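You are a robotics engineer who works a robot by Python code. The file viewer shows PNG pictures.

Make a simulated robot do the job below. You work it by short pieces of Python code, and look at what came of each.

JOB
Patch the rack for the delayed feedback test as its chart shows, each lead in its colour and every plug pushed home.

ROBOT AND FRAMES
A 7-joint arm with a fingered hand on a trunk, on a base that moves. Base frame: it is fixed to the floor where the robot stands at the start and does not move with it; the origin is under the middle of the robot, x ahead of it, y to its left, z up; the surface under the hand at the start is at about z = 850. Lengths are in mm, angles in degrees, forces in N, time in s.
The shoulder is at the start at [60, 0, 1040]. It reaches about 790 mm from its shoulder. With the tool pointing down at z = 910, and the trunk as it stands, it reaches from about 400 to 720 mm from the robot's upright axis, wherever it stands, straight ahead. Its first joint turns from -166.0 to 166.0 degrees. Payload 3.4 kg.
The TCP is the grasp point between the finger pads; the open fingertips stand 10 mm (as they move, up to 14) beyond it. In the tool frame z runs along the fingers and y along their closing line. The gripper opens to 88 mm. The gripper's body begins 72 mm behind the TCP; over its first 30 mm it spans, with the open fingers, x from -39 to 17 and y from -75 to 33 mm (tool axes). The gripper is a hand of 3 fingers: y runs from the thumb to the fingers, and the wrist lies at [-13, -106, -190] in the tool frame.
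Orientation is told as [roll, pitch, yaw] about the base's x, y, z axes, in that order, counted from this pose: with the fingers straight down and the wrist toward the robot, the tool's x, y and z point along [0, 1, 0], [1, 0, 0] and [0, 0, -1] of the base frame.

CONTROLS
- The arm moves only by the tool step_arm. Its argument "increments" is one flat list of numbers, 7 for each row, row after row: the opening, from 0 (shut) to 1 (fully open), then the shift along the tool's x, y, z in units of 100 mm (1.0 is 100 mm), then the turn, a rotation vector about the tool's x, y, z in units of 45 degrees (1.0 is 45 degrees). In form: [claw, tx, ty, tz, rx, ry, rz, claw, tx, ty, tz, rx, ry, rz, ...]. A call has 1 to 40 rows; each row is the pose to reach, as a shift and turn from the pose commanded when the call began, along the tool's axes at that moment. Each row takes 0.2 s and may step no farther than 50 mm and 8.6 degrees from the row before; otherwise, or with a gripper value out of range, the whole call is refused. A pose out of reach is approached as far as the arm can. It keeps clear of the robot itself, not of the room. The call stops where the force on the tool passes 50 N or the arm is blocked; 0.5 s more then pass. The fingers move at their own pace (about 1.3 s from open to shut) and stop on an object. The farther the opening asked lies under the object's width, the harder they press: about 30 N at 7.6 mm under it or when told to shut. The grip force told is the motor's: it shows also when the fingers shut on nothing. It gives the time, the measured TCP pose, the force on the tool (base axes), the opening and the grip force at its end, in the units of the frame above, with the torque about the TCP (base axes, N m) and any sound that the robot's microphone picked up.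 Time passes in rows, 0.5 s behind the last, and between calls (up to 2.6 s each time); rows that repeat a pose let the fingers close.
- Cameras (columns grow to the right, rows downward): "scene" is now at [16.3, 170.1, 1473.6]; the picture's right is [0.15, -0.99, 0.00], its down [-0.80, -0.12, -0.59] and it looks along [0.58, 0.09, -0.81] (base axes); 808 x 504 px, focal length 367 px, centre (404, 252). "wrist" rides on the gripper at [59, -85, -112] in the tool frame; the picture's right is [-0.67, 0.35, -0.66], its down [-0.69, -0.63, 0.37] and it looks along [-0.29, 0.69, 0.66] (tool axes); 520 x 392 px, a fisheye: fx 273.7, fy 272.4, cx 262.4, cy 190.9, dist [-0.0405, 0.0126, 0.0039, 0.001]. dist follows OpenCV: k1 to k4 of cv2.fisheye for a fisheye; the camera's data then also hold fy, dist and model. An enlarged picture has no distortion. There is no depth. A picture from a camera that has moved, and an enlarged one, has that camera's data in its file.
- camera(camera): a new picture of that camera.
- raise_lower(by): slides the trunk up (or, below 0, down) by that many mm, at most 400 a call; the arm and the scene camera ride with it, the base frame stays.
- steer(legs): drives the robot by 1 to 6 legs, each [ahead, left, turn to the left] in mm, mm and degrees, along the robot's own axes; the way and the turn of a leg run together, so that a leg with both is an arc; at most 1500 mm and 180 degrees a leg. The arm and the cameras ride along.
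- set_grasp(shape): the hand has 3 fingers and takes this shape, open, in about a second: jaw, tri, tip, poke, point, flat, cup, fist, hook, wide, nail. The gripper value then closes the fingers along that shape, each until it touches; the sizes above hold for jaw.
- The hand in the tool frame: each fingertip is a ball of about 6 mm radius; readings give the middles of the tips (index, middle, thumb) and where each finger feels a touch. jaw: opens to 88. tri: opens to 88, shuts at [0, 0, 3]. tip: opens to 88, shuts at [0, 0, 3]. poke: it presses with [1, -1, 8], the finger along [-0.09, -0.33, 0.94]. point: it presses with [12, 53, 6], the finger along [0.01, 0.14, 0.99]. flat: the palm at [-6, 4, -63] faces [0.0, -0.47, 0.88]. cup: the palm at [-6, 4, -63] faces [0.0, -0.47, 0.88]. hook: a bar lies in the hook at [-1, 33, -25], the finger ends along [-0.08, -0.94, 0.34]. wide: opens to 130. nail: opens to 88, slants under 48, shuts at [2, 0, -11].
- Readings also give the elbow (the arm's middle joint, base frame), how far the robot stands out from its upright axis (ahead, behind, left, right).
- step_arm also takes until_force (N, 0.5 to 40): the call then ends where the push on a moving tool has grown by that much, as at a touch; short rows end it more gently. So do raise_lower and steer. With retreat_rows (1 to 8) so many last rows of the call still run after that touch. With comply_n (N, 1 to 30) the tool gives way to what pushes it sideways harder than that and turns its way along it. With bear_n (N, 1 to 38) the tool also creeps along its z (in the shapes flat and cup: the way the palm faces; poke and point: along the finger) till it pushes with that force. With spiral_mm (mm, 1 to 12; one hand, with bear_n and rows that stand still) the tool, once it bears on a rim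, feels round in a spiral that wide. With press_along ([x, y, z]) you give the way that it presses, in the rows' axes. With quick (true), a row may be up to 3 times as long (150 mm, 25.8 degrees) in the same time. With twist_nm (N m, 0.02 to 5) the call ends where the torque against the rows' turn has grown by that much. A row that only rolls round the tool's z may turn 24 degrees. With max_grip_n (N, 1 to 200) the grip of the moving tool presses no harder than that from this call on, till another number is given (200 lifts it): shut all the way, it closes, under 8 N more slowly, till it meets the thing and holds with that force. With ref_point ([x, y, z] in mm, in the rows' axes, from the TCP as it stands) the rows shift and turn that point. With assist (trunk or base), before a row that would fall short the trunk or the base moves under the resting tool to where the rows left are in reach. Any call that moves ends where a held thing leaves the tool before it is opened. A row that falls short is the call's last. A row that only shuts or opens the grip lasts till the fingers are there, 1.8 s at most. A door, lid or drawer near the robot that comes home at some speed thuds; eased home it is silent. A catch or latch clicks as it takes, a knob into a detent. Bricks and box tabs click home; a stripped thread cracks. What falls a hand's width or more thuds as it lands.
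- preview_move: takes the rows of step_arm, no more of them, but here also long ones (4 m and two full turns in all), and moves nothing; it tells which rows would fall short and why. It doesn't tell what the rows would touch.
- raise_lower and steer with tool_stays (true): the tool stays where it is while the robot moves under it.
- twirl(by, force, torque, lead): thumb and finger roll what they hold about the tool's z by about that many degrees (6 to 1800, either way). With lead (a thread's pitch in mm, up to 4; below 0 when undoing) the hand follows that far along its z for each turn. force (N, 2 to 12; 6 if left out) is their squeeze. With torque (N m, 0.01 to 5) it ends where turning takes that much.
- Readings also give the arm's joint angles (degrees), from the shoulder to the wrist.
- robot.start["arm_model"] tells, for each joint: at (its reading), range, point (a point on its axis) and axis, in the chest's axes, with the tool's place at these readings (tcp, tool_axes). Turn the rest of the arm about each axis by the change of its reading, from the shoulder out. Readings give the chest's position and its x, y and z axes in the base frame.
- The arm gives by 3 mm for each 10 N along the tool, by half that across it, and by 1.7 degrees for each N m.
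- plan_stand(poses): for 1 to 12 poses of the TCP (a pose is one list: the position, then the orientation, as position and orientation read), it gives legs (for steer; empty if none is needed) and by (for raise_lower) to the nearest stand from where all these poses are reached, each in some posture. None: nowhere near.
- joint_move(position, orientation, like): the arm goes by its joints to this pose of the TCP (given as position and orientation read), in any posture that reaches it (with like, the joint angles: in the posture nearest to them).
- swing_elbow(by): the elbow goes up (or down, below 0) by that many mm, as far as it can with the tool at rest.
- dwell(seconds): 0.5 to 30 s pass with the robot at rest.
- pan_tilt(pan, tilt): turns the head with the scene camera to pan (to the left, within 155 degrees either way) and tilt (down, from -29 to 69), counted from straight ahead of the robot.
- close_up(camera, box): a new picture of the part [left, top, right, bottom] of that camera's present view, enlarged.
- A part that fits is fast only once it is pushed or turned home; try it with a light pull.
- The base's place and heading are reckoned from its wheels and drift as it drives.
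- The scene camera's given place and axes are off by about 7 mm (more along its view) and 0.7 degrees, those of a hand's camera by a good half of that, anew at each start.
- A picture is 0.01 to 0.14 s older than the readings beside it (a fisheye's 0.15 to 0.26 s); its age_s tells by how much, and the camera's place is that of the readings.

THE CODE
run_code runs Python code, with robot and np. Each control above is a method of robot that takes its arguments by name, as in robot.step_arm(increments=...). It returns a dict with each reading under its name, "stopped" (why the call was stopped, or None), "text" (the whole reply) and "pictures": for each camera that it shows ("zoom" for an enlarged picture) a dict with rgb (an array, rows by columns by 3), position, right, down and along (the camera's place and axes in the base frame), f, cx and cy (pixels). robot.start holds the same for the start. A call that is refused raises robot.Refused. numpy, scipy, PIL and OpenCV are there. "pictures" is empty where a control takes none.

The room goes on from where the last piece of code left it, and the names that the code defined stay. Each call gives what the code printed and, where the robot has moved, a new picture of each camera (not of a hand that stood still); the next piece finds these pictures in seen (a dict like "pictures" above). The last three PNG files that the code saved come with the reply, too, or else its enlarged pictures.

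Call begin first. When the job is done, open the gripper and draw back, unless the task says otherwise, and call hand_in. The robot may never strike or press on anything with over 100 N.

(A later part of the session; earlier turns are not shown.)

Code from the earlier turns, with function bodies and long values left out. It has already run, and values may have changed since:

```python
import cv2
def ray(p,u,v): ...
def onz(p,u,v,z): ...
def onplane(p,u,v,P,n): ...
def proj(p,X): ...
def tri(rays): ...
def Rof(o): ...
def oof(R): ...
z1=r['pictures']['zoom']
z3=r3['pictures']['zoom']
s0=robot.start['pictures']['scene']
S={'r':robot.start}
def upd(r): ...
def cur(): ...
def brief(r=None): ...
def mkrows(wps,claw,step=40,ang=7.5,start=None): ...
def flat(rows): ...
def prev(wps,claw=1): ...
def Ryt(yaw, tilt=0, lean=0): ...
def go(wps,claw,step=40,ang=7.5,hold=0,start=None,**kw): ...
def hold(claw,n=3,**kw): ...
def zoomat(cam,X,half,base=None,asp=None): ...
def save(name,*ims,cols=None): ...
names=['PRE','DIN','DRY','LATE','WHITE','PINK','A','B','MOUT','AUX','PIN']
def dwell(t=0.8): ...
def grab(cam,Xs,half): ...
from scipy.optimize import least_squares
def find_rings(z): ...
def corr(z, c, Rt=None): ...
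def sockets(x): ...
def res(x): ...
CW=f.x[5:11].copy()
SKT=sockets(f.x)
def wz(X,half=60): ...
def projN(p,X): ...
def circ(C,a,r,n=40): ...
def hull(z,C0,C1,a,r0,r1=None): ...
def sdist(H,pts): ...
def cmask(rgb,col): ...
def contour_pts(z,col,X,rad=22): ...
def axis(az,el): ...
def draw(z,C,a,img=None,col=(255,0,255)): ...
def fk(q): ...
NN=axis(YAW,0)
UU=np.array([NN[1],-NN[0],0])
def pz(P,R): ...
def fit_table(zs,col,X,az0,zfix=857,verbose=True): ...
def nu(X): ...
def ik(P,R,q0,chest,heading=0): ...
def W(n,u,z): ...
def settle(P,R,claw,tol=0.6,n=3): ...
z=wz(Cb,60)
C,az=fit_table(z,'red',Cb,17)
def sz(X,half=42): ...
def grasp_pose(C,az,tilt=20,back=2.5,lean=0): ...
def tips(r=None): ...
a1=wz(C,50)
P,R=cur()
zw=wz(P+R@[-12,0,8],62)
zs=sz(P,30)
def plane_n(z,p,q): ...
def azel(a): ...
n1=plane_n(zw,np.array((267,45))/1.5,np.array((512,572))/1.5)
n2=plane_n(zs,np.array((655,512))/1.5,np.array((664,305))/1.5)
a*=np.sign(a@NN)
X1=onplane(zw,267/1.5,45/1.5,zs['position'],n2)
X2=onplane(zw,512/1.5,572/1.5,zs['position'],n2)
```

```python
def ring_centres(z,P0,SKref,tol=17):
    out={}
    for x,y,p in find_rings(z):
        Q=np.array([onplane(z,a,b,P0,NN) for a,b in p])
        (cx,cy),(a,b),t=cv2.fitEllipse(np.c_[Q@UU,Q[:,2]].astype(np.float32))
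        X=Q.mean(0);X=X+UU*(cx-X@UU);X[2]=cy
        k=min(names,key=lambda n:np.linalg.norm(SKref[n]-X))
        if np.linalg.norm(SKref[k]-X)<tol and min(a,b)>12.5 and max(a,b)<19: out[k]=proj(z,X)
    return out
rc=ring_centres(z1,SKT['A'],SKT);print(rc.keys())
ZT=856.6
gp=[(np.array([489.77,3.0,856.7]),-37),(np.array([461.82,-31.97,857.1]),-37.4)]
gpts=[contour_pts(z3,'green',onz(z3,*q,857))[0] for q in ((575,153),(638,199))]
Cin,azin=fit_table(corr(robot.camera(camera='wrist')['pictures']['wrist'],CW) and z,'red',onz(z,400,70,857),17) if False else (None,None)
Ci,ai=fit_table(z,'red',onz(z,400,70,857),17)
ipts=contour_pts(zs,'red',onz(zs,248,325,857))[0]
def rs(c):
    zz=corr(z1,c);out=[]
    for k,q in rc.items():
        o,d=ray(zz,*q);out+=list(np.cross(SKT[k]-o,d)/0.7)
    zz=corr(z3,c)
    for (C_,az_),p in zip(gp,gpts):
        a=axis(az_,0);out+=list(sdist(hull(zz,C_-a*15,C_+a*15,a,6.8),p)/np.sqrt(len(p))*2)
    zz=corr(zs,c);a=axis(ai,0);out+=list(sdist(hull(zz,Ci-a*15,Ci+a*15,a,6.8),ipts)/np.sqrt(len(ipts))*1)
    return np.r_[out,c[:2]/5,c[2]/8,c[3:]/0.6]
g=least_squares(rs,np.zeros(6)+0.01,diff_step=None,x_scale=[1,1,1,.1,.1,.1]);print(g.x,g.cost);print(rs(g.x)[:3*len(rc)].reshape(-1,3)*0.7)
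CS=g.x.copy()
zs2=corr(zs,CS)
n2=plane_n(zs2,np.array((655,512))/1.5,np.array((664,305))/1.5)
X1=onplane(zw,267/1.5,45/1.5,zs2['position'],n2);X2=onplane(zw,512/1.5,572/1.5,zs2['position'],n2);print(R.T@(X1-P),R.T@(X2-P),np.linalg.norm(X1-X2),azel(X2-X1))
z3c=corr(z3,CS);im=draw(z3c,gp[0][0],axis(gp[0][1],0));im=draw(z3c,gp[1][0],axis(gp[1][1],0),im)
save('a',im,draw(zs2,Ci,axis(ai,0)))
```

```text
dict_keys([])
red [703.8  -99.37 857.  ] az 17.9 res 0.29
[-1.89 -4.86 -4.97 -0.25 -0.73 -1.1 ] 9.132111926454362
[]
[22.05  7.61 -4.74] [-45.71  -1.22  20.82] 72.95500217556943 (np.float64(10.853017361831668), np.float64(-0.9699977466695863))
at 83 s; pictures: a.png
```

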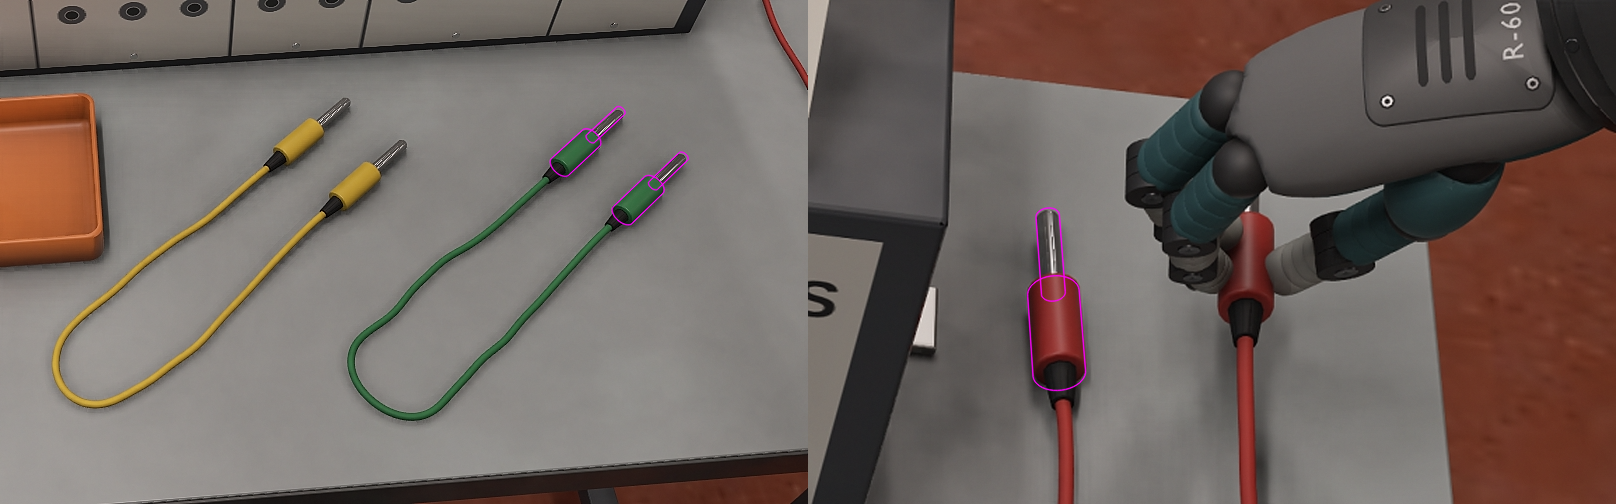

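```python
def dark_centre(z,q,rad):
    g=cv2.GaussianBlur(cv2.cvtColor(z['rgb'],cv2.COLOR_RGB2GRAY).astype(np.float32),(0,0),1.0)
    x,y=int(round(q[0])),int(round(q[1]));w=g[y-rad:y+rad+1,x-rad:x+rad+1]
    m=(w<0.72*np.percentile(w,80)).astype(np.uint8)
    m=cv2.morphologyEx(m,cv2.MORPH_CLOSE,np.ones((3,3),np.uint8))
    cs,_=cv2.findContours(m,cv2.RETR_EXTERNAL,cv2.CHAIN_APPROX_NONE)
    c=max(cs,key=lambda c:cv2.pointPolygonTest(c,(float(rad),float(rad)),True));M=cv2.moments(c)
    return np.array([x-rad+M['m10']/M['m00'],y-rad+M['m01']/M['m00']])
man=[(90,309),(166,304),(218,301),(270,298),(336,294),(387,291),(453,287),(504,283),(555,280),(619,276),(669,273)]
rc={n:dark_centre(z1,q,18) for n,q in zip(names,man)};print(np.array([rc[n]-q for n,q in zip(names,man)]).T)
g=least_squares(rs,CS,x_scale=[1,1,1,.1,.1,.1]);print(g.x,g.cost);print((rs(g.x)[:3*len(rc)].reshape(-1,3)*0.7).T)
CS=g.x.copy()
zs2=corr(zs,CS)
n2=plane_n(zs2,np.array((655,512))/1.5,np.array((664,305))/1.5)
X1=onplane(zw,267/1.5,45/1.5,zs2['position'],n2);X2=onplane(zw,512/1.5,572/1.5,zs2['position'],n2);print(R.T@(X1-P),R.T@(X2-P),np.linalg.norm(X1-X2),azel(X2-X1))
z3c=corr(z3,CS);im=draw(z3c,gp[0][0],axis(gp[0][1],0));im=draw(z3c,gp[1][0],axis(gp[1][1],0),im)
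save('a',im,draw(zs2,Ci,axis(ai,0)))
# carry reach
ch=np.array(S['r']['chest position'])
for zt,tl in ((1150,30),(1280,45),(1380,60)):
    print(ik(W(450,300,zt),Ryt(104,tl),np.array(S['r']['joint angles']),ch+[0,0,0],14.3))
```

```text
[[-0.56 -0.56 -0.48 -0.34 -0.09  0.24 -0.01 -0.24 -0.33  0.17 -0.01]
 [-0.19  0.02 -0.2  -0.44 -0.57 -0.68 -0.82 -0.03 -0.24 -0.3  -0.39]]
[10.66 -5.72 -4.94 -0.1  -1.54 -0.5 ] 25.939799360631604
[[ 0.26  0.02  0.04 -0.04 -0.04  0.13  0.18  0.49  0.66  1.04  1.57]
 [ 0.02 -0.06 -0.03 -0.04 -0.03  0.09  0.08  0.13  0.16  0.23  0.39]
 [ 0.23  0.01  0.03 -0.04 -0.04  0.11  0.16  0.44  0.6   0.95  1.43]]
[22.31  6.87 -5.57] [-44.96  -1.86  19.84] 72.43773877091724 (np.float64(10.879259826866893), np.float64(-0.9925974559580159))
(array([  17.98,  -10.38,   -2.85,  103.24,   45.35,   78.56, -126.78]), np.float64(0.0035037917333715744))
(array([  17.9 ,  -13.47,   -5.03,   86.69,   49.93,   83.56, -123.64]), np.float64(0.003186702727852096))
(array([  17.61,  -12.28,   -7.39,   72.3 ,   56.03,   83.18, -124.05]), np.float64(0.0029213371876450848))
at 83 s; pictures: a.png
```

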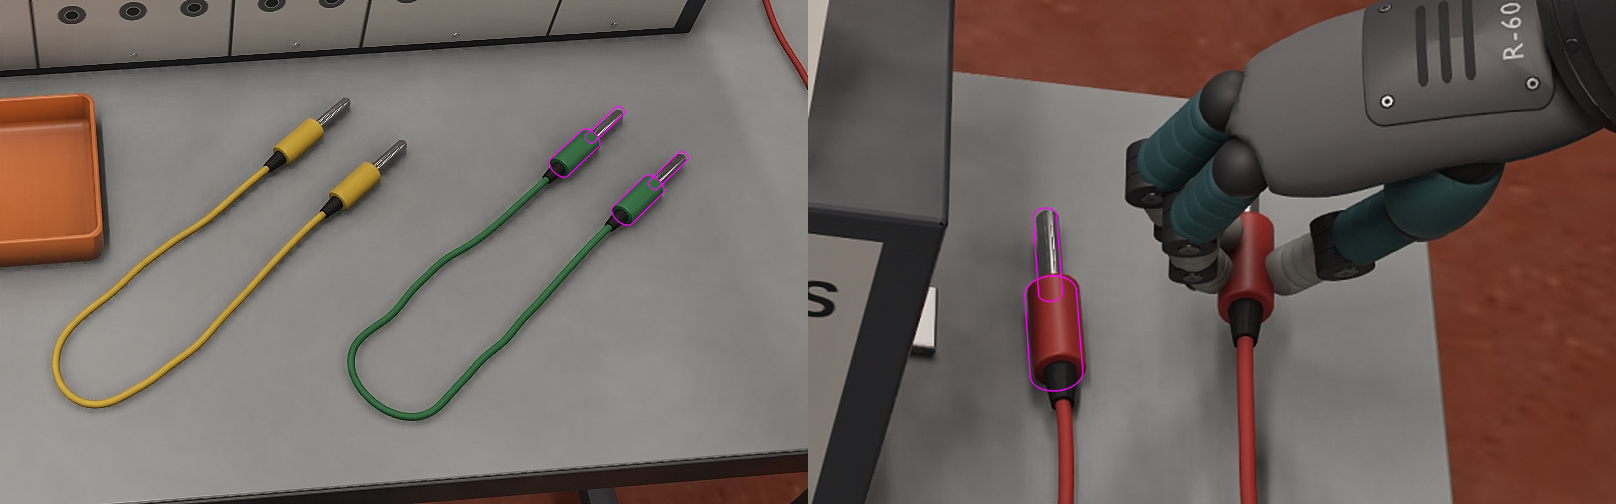

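```python
go([(W(620,310,980),Ryt(106,22)),(W(530,300,1130),Ryt(104,30)),(W(530,300,1240),Ryt(104,42))],0,step=15);tips()
go([(W(520,300,1340),Ryt(104,55)),(W(480,300,1400),Ryt(104,62))],0,step=8);dwell(1.5);tips();brief()
```

```text
STOPPED stopped in row 4: the held thing left the tool; the commanded pose is now the measured one
{'position': [704.8, -148.2, 910.4], 'force': [0.5, 0.0, 0.7], 'torque': [0.01, -0.01, 0.0], 'gripper_width': 0.0, 'finger_force': 12.1, 'fingertips': [[5.3, 1.5, 1.9], [-9.4, 6.9, 4.1], [-2.7, 1.6, -0.2]], 'touch': None}
Traceback (most recent call last):
  File "code23", line 3, in <module>
    go([(W(520,300,1340),Ryt(104,55)),(W(480,300,1400),Ryt(104,62))],0,step=8);dwell(1.5);tips();brief()
    ~~^^^^^^^^^^^^^^^^^^^^^^^^^^^^^^^^^^^^^^^^^^^^^^^^^^^^^^^^^^^^^^^^^^^^^^^^
  File "code4", line 5, in go
    assert len(rows)<=40,len(rows)
           ^^^^^^^^^^^^^
AssertionError: 67
at 84 s; pictures: scene, wrist
```

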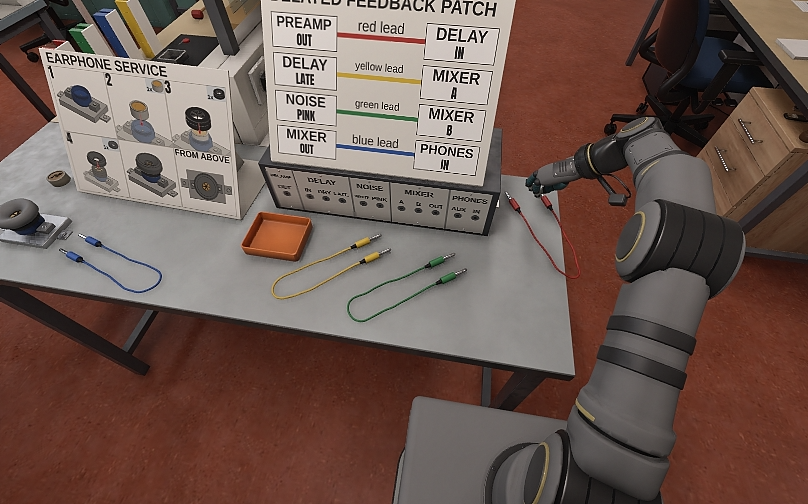

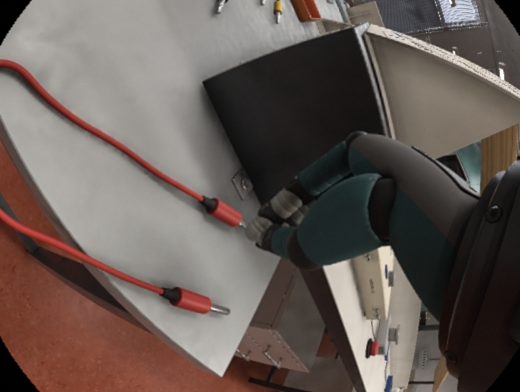

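```python
def go(wps,claw,step=40,ang=7.5,hold=0,start=None,quiet=False,**kw):
    rows=mkrows(wps,claw,step,ang,start)
    rows+= [rows[-1]]*hold
    while len(rows)>40:
        step*=1.1;rows=mkrows(wps,claw,min(step,49),ang,start);rows+=[rows[-1]]*hold
        assert step<60
    r=upd(robot.step_arm(increments=flat(rows),**kw))
    if r['stopped'] and not quiet: print('STOPPED',r['stopped'][:110])
    return r
P,R=cur()
go([(W(640,320,940),Ryt(110,10))],0.35,step=20);dwell(2)
zs=sz(W(580,320,857),55);zw=wz(W(650,320,857),90)
save('a',zs,zw)
```

```text
at 87 s; pictures: scene, wrist, a.png
```

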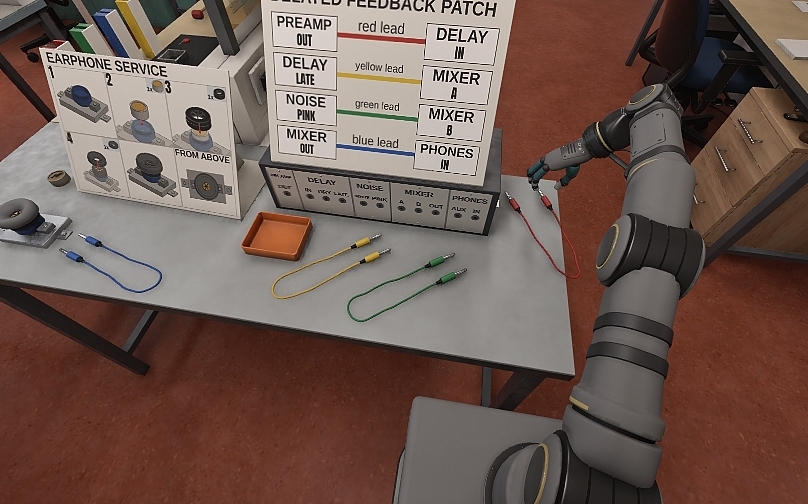

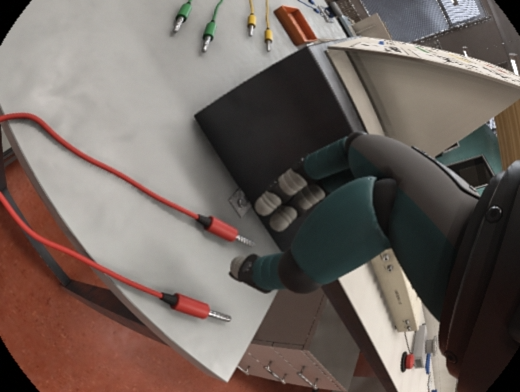

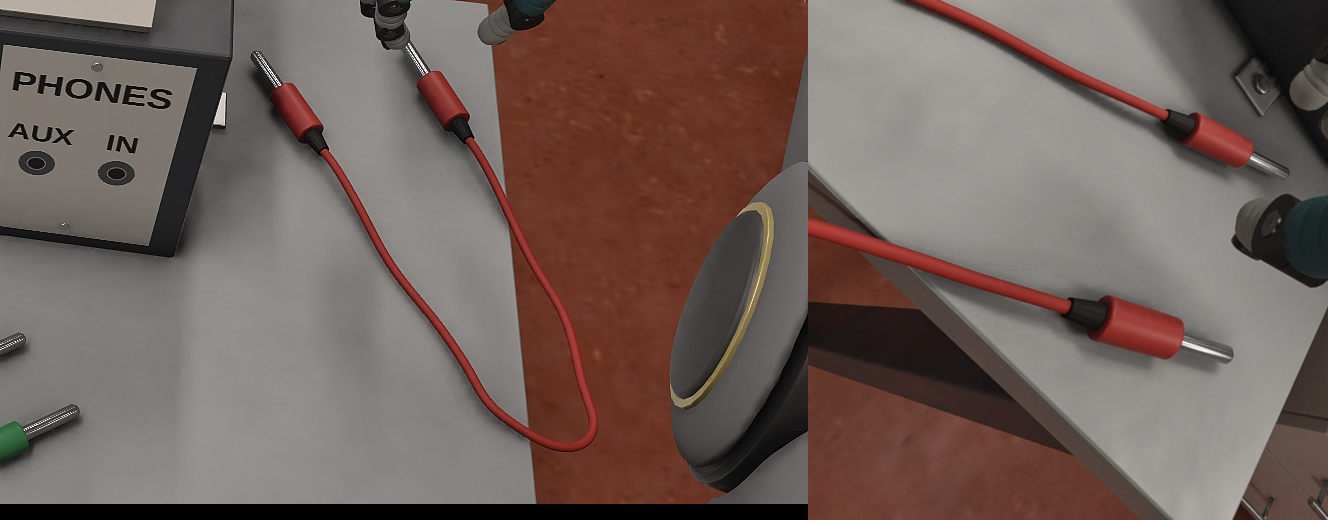

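```python
Co,ao=fit_table(zw,'red',onz(zw,335,327,ZT),38,zfix=ZT);Ci,ai=fit_table(zw,'red',onz(zw,412,138,ZT),42,zfix=ZT)
fit_table(zs,'red',onz(zs,442,98,ZT),38,zfix=ZT);fit_table(zs,'red',onz(zs,297,112,ZT),42,zfix=ZT)
print(nu(Co),nu(Ci))
q=np.array(S['r']['joint angles'])
for du in (0,60,120,180):
  for tl in (0,20):
    R=Ryt(ao+90,tl)
    print(du,tl,ik(Co-R@[2,0,-11],R,q,ch+UU*du,14.3))
```

```text
red [ 745.35 -168.84  856.6 ] az 38.5 res 0.71
red [ 706.53 -101.64  856.6 ] az 43.3 res 0.50
red [ 746.05 -166.79  856.6 ] az 38.5 res 0.79
red [ 708.4  -101.73  856.6 ] az 42.3 res 0.69
[682.42 344.02 856.6 ] [661.   269.43 856.6 ]
0 0 (array([   9.11,   82.75,  -25.94,   13.8 ,   55.74,   96.53, -127.48]), np.float64(67.28847591091848))
0 20 (array([  13.96,   83.48,  -11.81,   13.81,   51.72,   90.21, -139.  ]), np.float64(30.903220437900355))
60 0 (array([   4.28,   82.77,  -23.01,   13.81,   54.66,   94.72, -122.61]), np.float64(60.08094796007074))
60 20 (array([   8.52,   83.56,  -10.99,   13.8 ,   51.77,   88.13, -134.6 ]), np.float64(21.543945333977188))
120 0 (array([  -0.69,   82.79,  -20.37,   13.81,   53.68,   92.12, -117.89]), np.float64(56.843283193607135))
120 20 (array([   3.13,   83.56,   -8.56,   13.8 ,   50.02,   85.05, -130.08]), np.float64(16.39870032027631))
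180 0 (array([  -6.08,   82.95,  -21.1 ,   13.8 ,   55.83,   89.02, -113.57]), np.float64(57.639929906670766))
180 20 (array([  -2.46,   83.58,   -7.05,   13.81,   48.96,   81.23, -125.69]), np.float64(15.610549361304347))
at 87 s; pictures: none, as the robot has not moved
```

```python
for q_ in [(490,405),(540,440),(575,448),(595,425),(578,360),(560,305)]: print(nu(onz(zs,*q_,852)))
print('edge',nu(onz(zs,497,90,849.5)),nu(onz(zs,535,500,849.5)))
L=onz(zs,575,448,852)
go([(W(560,370,970),Ryt(70,5)),(L+[0,0,70],Ryt(14,0))],0.4,step=30)
upd(robot.set_grasp(shape='tip'));hold(0.35,4);dwell(0.6);brief()
zs=sz(L,42);zw=wz(L,70)
save('a',zs,zw)
```

```text
[503.67 357.3  852.  ]
[488.73 377.69 852.  ]
[487.17 392.29 852.  ]
[500.93 401.83 852.  ]
[535.47 397.39 852.  ]
[565.93 391.81 852.  ]
edge [703.63 371.76 849.5 ] [458.99 374.46 849.5 ]
{'stopped': None, 'time': 94.1, 'position': [566.9, -263.7, 922.4], 'orientation': [0.4, -0.1, 14.0], 'force': [-0.2, 0.1, -0.1], 'torque': [0.03, 0.0, 0.01], 'gripper_width': 31.4, 'finger_force': 0.1, 'joint angles': [10.6, 6.0, -10.8, 126.2, 48.0, 18.5, -62.5], 'elbow': [217.5, -273.2, 1293.5]}
at 94 s; pictures: scene, wrist, a.png
```

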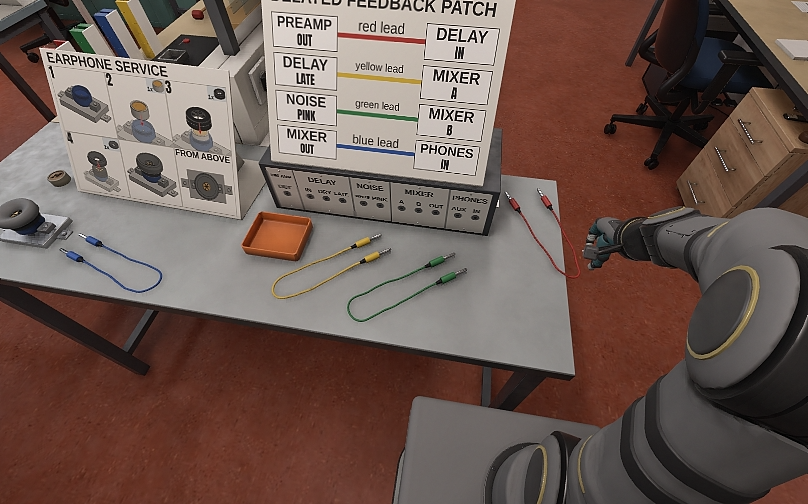

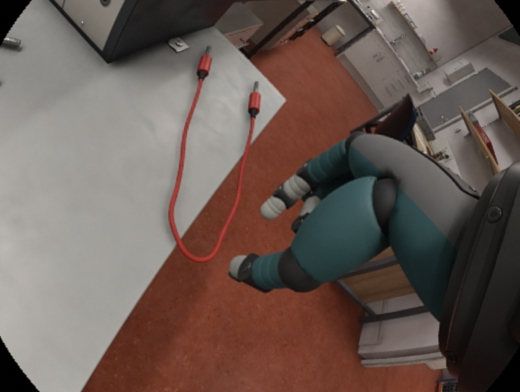

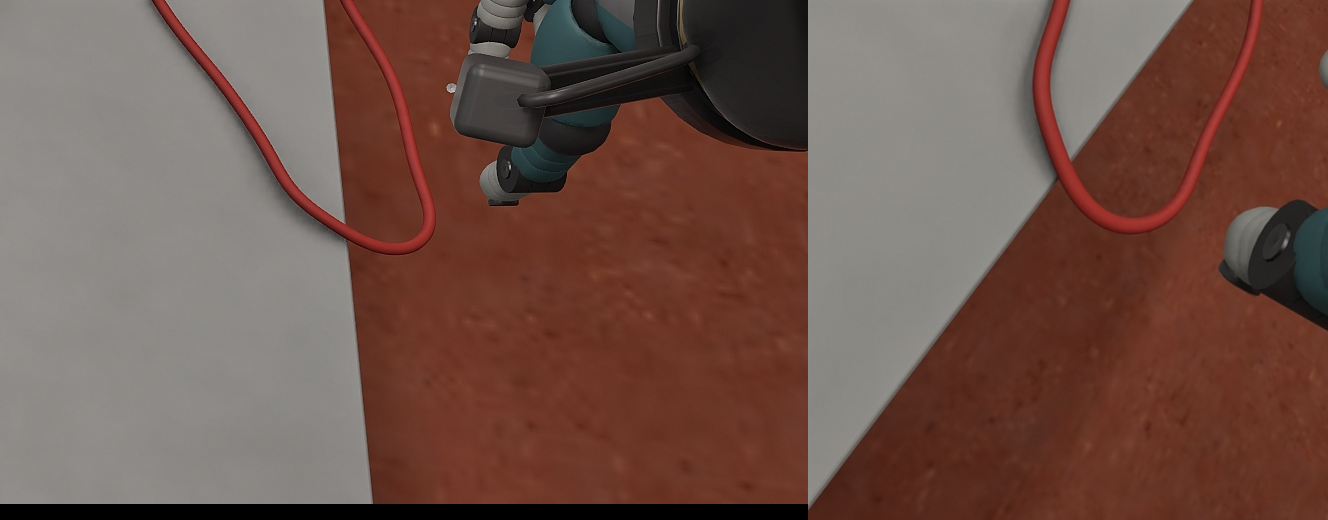

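```python
sp=[(291,190),(320,217),(346,234),(370,245),(393,249),(415,244),(428,228),(429,205),(420,175),(408,130)]
wp=np.array([(1042,90),(1048,130),(1064,170),(1080,198),(1100,215),(1125,225),(1148,223),(1170,211),(1188,188),(1203,152),(1225,105),(1250,50)],float)-[808,0]
from scipy.interpolate import interp1d
wi=interp1d(np.arange(len(wp)),wp,axis=0,kind='cubic')(np.linspace(0,len(wp)-1,200))
for s_ in sp:
    ts=[tri([ray(zs,*s_),ray(zw,*w_)]) for w_ in wi];e=np.array([t[1][0] for t in ts])
    loc=[i for i in range(1,199) if e[i]<=e[i-1] and e[i]<=e[i+1]]
    print(s_,[(nu(ts[i][0]),round(e[i],1)) for i in loc])
print(nu(onz(zw,265,160,849.5)),nu(onz(zw,100,375,849.5)),nu(onz(zs,346,234,849.5)))
```

```text
(291, 190) [(array([-5530.24, -2506.4 ,  9106.81]), np.float64(3.1))]
(320, 217) [(array([497.5 , 366.33, 849.03]), np.float64(0.1)), (array([ 4990.96,  2626.82, -5417.13]), np.float64(3.4))]
(346, 234) [(array([492.72, 374.67, 848.28]), np.float64(0.0)), (array([1701.96, 1014.29, -860.83]), np.float64(0.9))]
(370, 245) [(array([488.6 , 381.76, 849.7 ]), np.float64(0.1)), (array([1095.87,  715.24,  -14.22]), np.float64(0.3))]
(393, 249) [(array([485.93, 387.73, 853.17]), np.float64(0.0)), (array([816.57, 574.97, 382.48]), np.float64(0.2))]
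(415, 244) [(array([482.94, 391.34, 862.07]), np.float64(0.0)), (array([655.83, 491.32, 617.8 ]), np.float64(0.0))]
(428, 228) [(array([471.08, 385.1 , 888.46]), np.float64(0.0)), (array([577.83, 446.85, 740.1 ]), np.float64(0.1))]
(429, 205) [(array([450.  , 369.03, 929.37]), np.float64(0.0)), (array([553.38, 428.04, 788.58]), np.float64(0.1))]
(420, 175) [(array([434.32, 352.86, 964.17]), np.float64(0.0)), (array([572.85, 429.1 , 780.47]), np.float64(0.1))]
(408, 130) [(array([600.65, 430.21, 771.31]), np.float64(0.0))]
[494.29 377.22 849.5 ] [437.85 376.78 849.5 ] [491.85 374.22 849.5 ]
at 94 s; pictures: none, as the robot has not moved
```

```python
zw1=zw
go([(W(500,470,915),Ryt(60,0))],0.35,step=30);dwell(0.8)
zw2=wz(L,70)
save('a',zw1,zw2)
```

```text
at 97 s; pictures: scene, wrist, a.png
```

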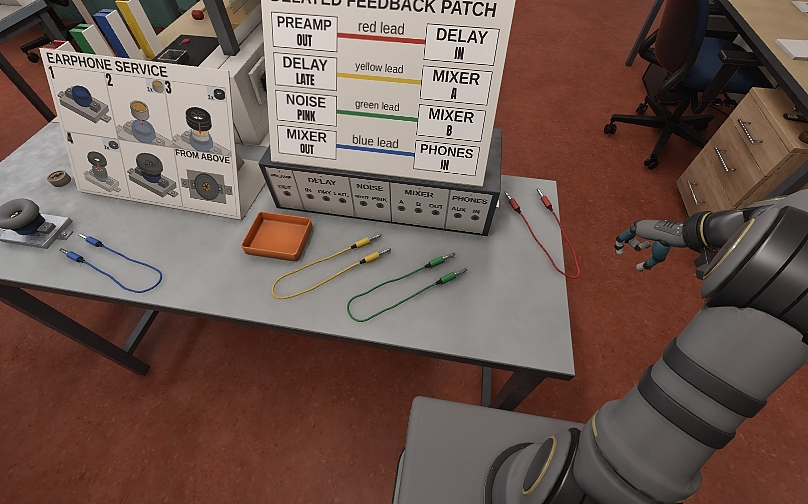

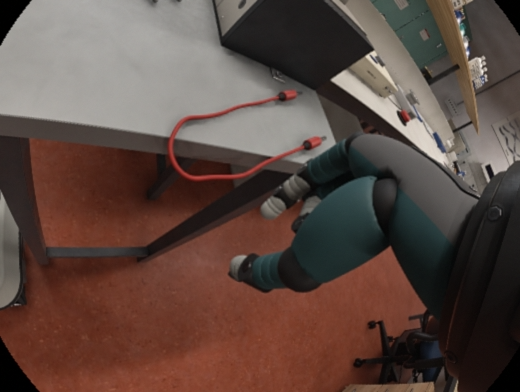

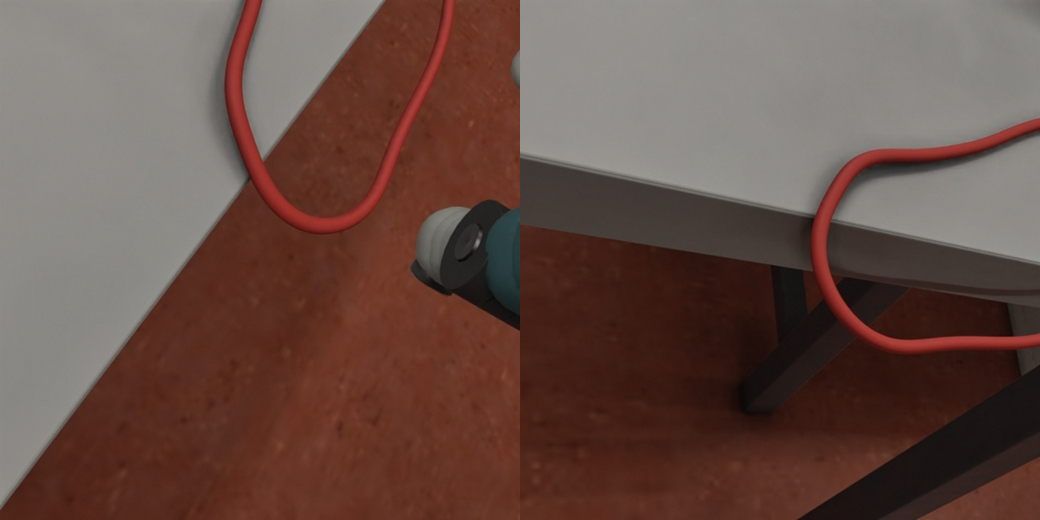

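```python
wp2=np.array([(940,152),(880,156),(855,166),(835,190),(822,220),(820,255),(826,285),(842,312),(868,335),(900,346),(950,343),(1030,342)],float)-[520,0]
wi2=interp1d(np.arange(len(wp2)),wp2,axis=0,kind='cubic')(np.linspace(0,len(wp2)-1,300))
for s_ in wp:
    ts=[tri([ray(zw1,*s_),ray(zw2,*w_)]) for w_ in wi2];e=np.array([t[1][0] for t in ts])
    loc=[i for i in range(1,299) if e[i]<=e[i-1] and e[i]<=e[i+1]]
    print(s_,[(nu(ts[i][0]),round(e[i],1)) for i in loc])
print(nu(onz(zw2,100,172,849.5)),nu(onz(zw2,400,238,849.5)))
```

```text
[234.  90.] [(array([497.05, 359.19, 860.36]), np.float64(0.0)), (array([543.34, 369.23, 777.32]), np.float64(0.1))]
[240. 130.] [(array([491.51, 366.45, 858.22]), np.float64(0.0)), (array([521.3 , 375.63, 801.15]), np.float64(0.1))]
[256. 170.] [(array([487.32, 375.43, 856.65]), np.float64(0.0)), (array([501.69, 381.56, 827.45]), np.float64(0.0))]
[272. 198.] [(array([488.12, 384.11, 850.03]), np.float64(0.4))]
[292. 215.] [(array([484.58, 388.59, 857.15]), np.float64(0.3))]
[317. 225.] [(array([477.47, 389.24, 875.18]), np.float64(0.0)), (array([487.9 , 396.09, 853.8 ]), np.float64(0.0))]
[340. 223.] [(array([475.22, 389.37, 886.83]), np.float64(0.0)), (array([493.37, 401.65, 851.41]), np.float64(0.0))]
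[362. 211.] [(array([475.59, 388.86, 895.66]), np.float64(0.0)), (array([500.7 , 405.63, 849.71]), np.float64(0.0))]
[380. 188.] [(array([479.38, 388.01, 899.88]), np.float64(0.0)), (array([509.52, 406.83, 849.07]), np.float64(0.0))]
[395. 152.] [(array([486.73, 386.2 , 901.5 ]), np.float64(0.0)), (array([520.9 , 405.08, 849.14]), np.float64(0.1))]
[417. 105.] [(array([536.81, 402.89, 850.27]), np.float64(0.1))]
[442.  50.] []
[442.9  370.32 849.5 ] [520.6  371.02 849.5 ]
at 97 s; pictures: none, as the robot has not moved
```

```python
Rl=Ryt(20,0);Pl=W(487.5,393.5,846)
go([(Pl+[0,0,45],Rl)],0.2,step=25);print(settle(Pl+[0,0,45],Rl,0.2))
go([(Pl,Rl)],0.2,step=3,until_force=2);dwell(0.5);tips()
save('a',wz(Pl,60),sz(Pl))
```

```text
[-1.17  1.77  2.  ]
{'position': [566.7, -263.8, 844.8], 'force': [-0.5, 0.4, 0.4], 'torque': [-0.01, -0.02, 0.05], 'gripper_width': 19.3, 'finger_force': 0.1, 'fingertips': [[0.0, 13.5, 3.1], [-8.0, -3.5, -39.9], [0.1, -14.9, 2.2]], 'touch': None}
at 106 s; pictures: scene, wrist, a.png
```

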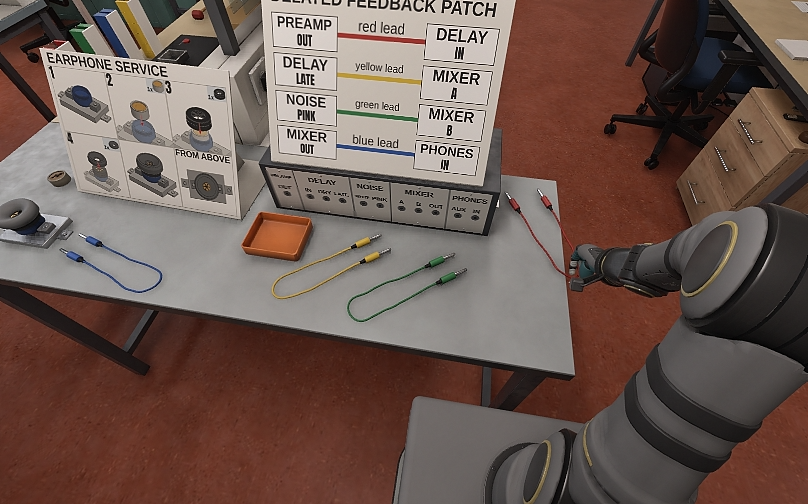

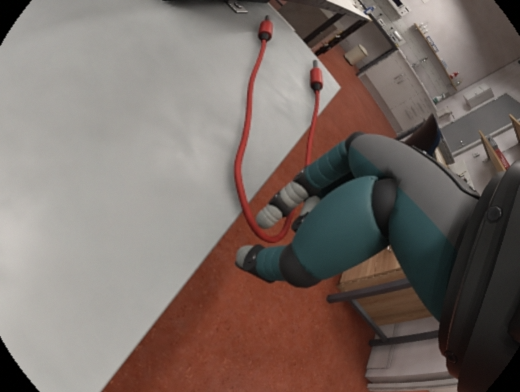

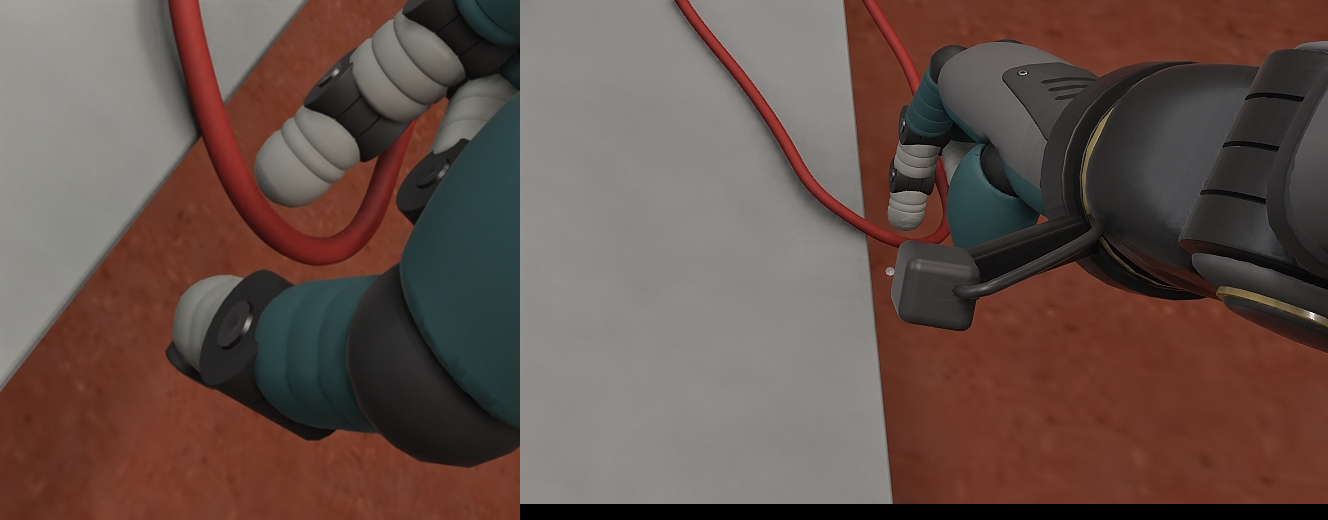

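```python
hold(0,6,max_grip_n=8);tips()
a1=wz(Pl,60)
P,R=cur();go([(P+[0,0,35],R)],0,step=4);dwell(0.5);tips()
save('a',a1,wz(cur()[0],60),sz(cur()[0]))
```

```text
{'position': [566.7, -263.8, 844.8], 'force': [0.2, -0.9, -0.1], 'torque': [0.02, 0.01, 0.0], 'gripper_width': 0.0, 'finger_force': 7.9, 'fingertips': [[1.3, 3.8, 3.8], [-8.3, -2.5, -48.8], [-0.3, -6.9, 3.1]], 'touch': None}
{'position': [566.7, -263.6, 879.3], 'force': [0.2, 0.0, -0.8], 'torque': [-0.01, -0.04, -0.04], 'gripper_width': 0.0, 'finger_force': 7.8, 'fingertips': [[1.3, 3.8, 3.8], [-7.7, -2.3, -49.4], [-0.3, -6.9, 3.1]], 'touch': None}
at 112 s; pictures: scene, wrist, a.png
```

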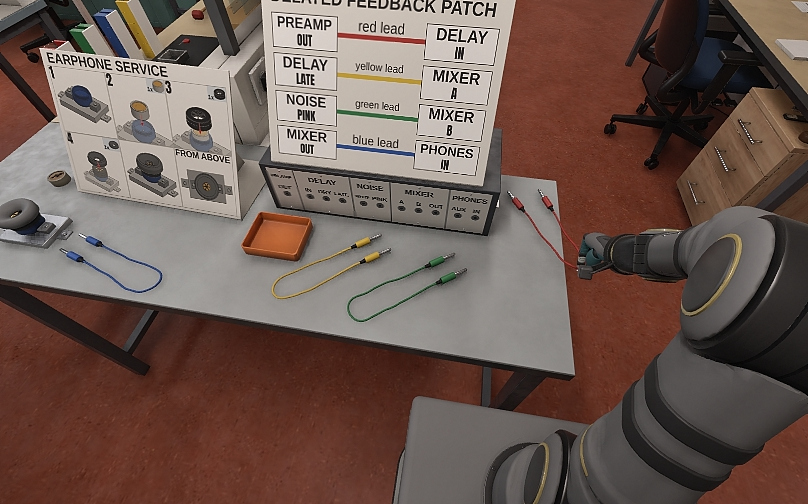

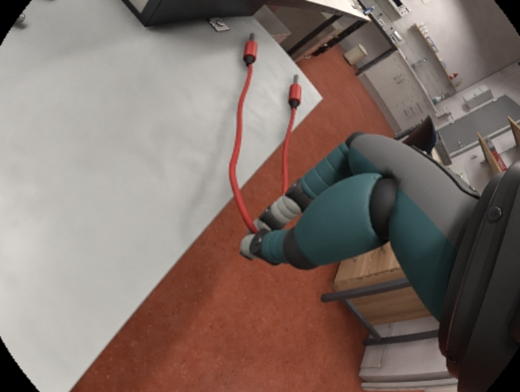

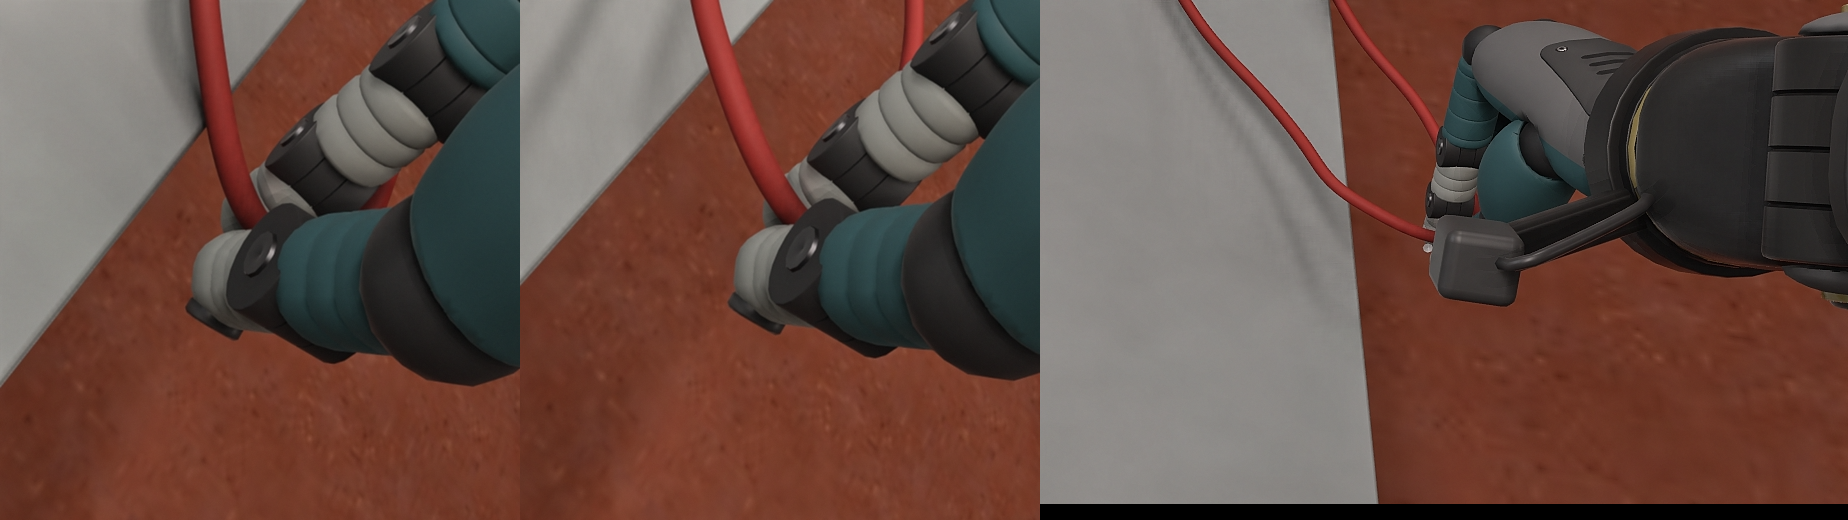

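```python
go([(W(460,350,885),Ryt(22,0)),(W(420,290,890),Ryt(30,0))],0,step=6);dwell(0.5);brief()
```

```text
{'stopped': None, 'time': 117.4, 'position': [477.4, -179.8, 890.8], 'orientation': [0.1, -0.3, 30.2], 'force': [0.5, -0.5, 0.0], 'torque': [0.01, 0.02, -0.02], 'gripper_width': 0.0, 'finger_force': 7.8, 'joint angles': [8.4, -3.8, -0.3, 145.3, 75.4, 15.1, -94.7], 'elbow': [174.9, -266.5, 1301.9]}
at 117 s; pictures: scene, wrist
```

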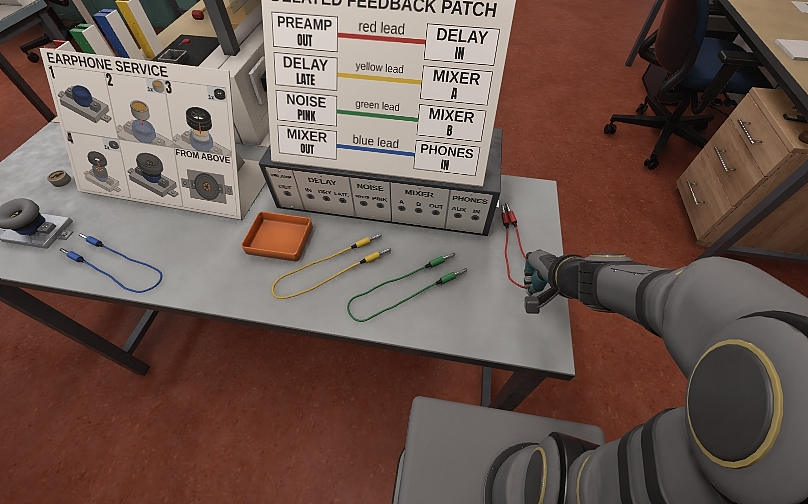

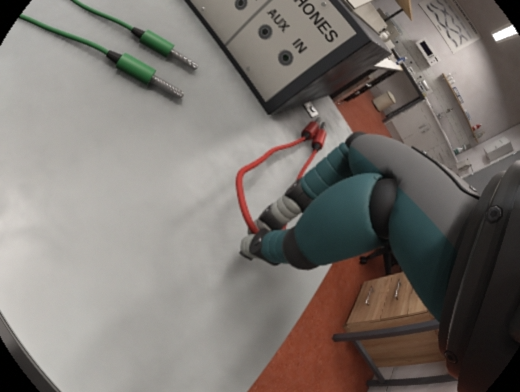

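```python
a1=sz(W(540,270,857),50)
go([(W(440,290,1000),Ryt(30,0)),(W(480,290,1090),Ryt(30,0))],0,step=10);dwell(0.5);a2=sz(W(540,270,950),70)
go([(W(490,290,1170),Ryt(30,0))],0,step=6);dwell(2);brief()
save('a',a1,a2,sz(W(490,290,1020),70),cols=2)
```

```text
{'stopped': None, 'time': 127.9, 'position': [545.7, -162.6, 1170.3], 'orientation': [0.1, -0.1, 29.8], 'force': [0.9, -1.0, -0.8], 'torque': [0.01, 0.0, 0.01], 'gripper_width': 0.0, 'finger_force': 8.6, 'joint angles': [20.8, -7.8, 12.4, 93.3, 17.9, 60.4, -27.2], 'elbow': [153.4, -258.6, 1301.6]}
at 128 s; pictures: scene, wrist, a.png
```

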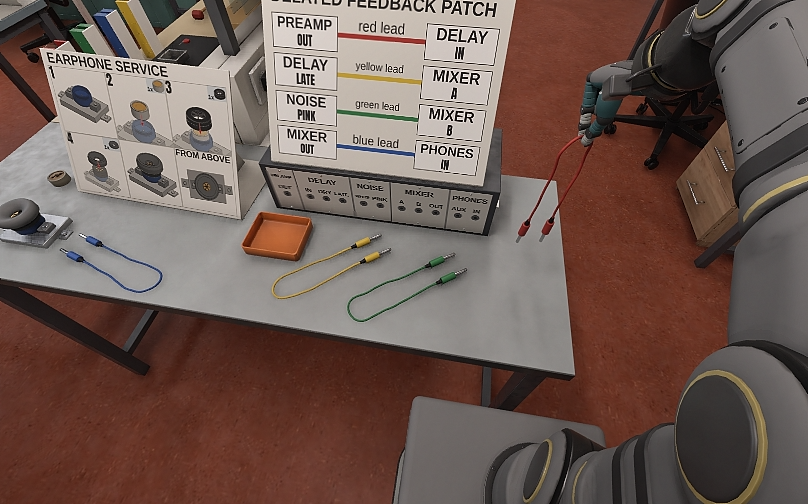

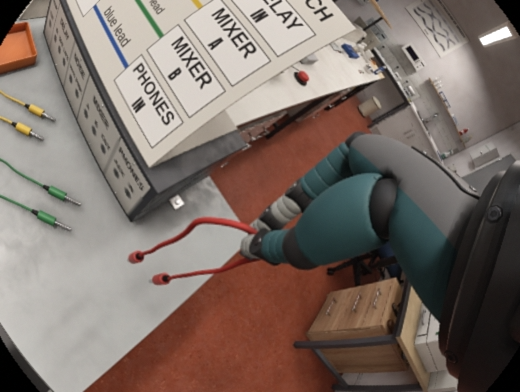

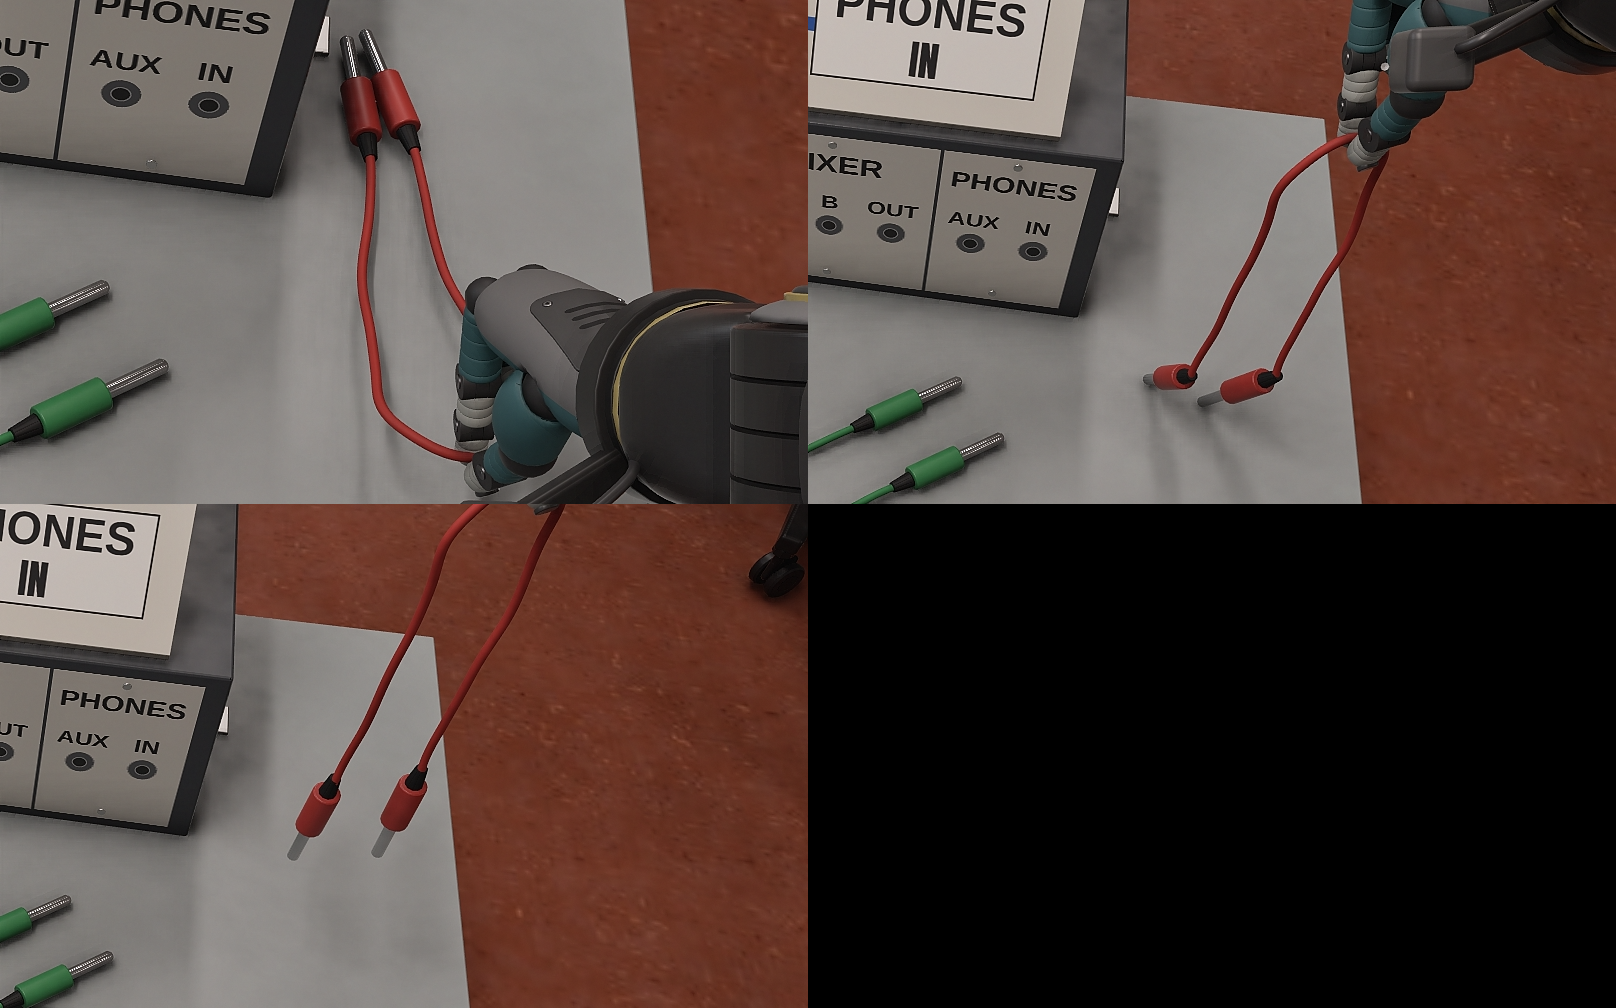

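```python
def topview(p,nr=(250,600),ur=(-720,400),z=852,sc=1.4,grid=True):
    us=np.arange(ur[0],ur[1],1/sc);ns=np.arange(nr[1],nr[0],-1/sc)
    U_,N_=np.meshgrid(us,ns);X=N_[...,None]*NN+U_[...,None]*UU+np.array([0,0,z])
    q=projN(p,X.reshape(-1,3)).reshape(*U_.shape,2).astype(np.float32)
    im=cv2.remap(p['rgb'],q[...,0],q[...,1],cv2.INTER_CUBIC)
    if grid:
        ov=im.copy()
        for u in range(int(np.ceil(ur[0]/50))*50,ur[1],50):
            x=int((u-ur[0])*sc);cv2.line(ov,(x,0),(x,im.shape[0]),(255,255,255),1)
        for n in range(int(np.ceil(nr[0]/50))*50,nr[1],50):
            y=int((nr[1]-n)*sc);cv2.line(ov,(0,y),(im.shape[1],y),(255,255,255),1)
        im=cv2.addWeighted(im,0.75,ov,0.25,0)
        for u in range(int(np.ceil(ur[0]/100))*100,ur[1],100): cv2.putText(im,str(u),(int((u-ur[0])*sc)-15,im.shape[0]-5),0,0.45,(255,255,255),1)
        for n in range(int(np.ceil(nr[0]/50))*50,nr[1],50): cv2.putText(im,str(n),(2,int((nr[1]-n)*sc)),0,0.45,(255,255,255),1)
    return im
save('a',topview(corr(s0,CS),ur=(-800,400)))
```

```text
at 128 s; pictures: a.png
```

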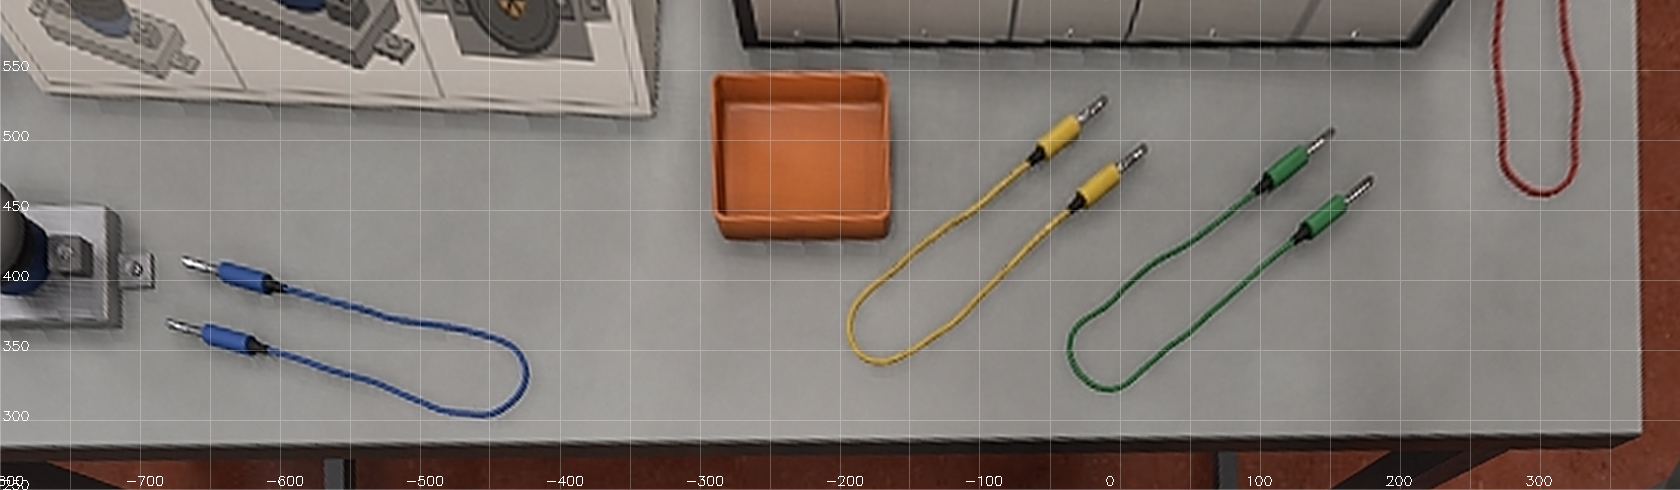

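```python
go([(W(430,290,1190),Ryt(104,0))],0,step=10,ang=4);dwell(1);brief()
r=upd(robot.steer(legs=[[-25,500,0]]));print(r['stopped'],r['robot x, y, heading']);dwell(2);brief()
```

```text
{'stopped': None, 'time': 135.8, 'position': [488.1, -176.5, 1189.3], 'orientation': [-0.3, 0.3, 104.1], 'force': [-0.1, -0.3, -0.4], 'torque': [0.0, -0.02, 0.0], 'gripper_width': 0.0, 'finger_force': 8.2, 'joint angles': [20.4, 7.9, 5.4, 72.4, 36.4, 106.5, -96.1], 'elbow': [224.3, -271.1, 1292.0]}
None [-51.9, 195.6, 14.7]
{'stopped': None, 'time': 141.0, 'position': [338.7, 301.3, 1189.4], 'orientation': [-0.3, 0.3, 104.0], 'force': [-0.1, -0.2, 0.3], 'torque': [-0.01, 0.0, 0.0], 'gripper_width': 0.0, 'finger_force': 7.6, 'joint angles': [20.4, 7.9, 5.4, 72.3, 36.4, 106.6, -96.1], 'elbow': [76.7, 207.1, 1293.9]}
at 141 s; pictures: scene, wrist
```

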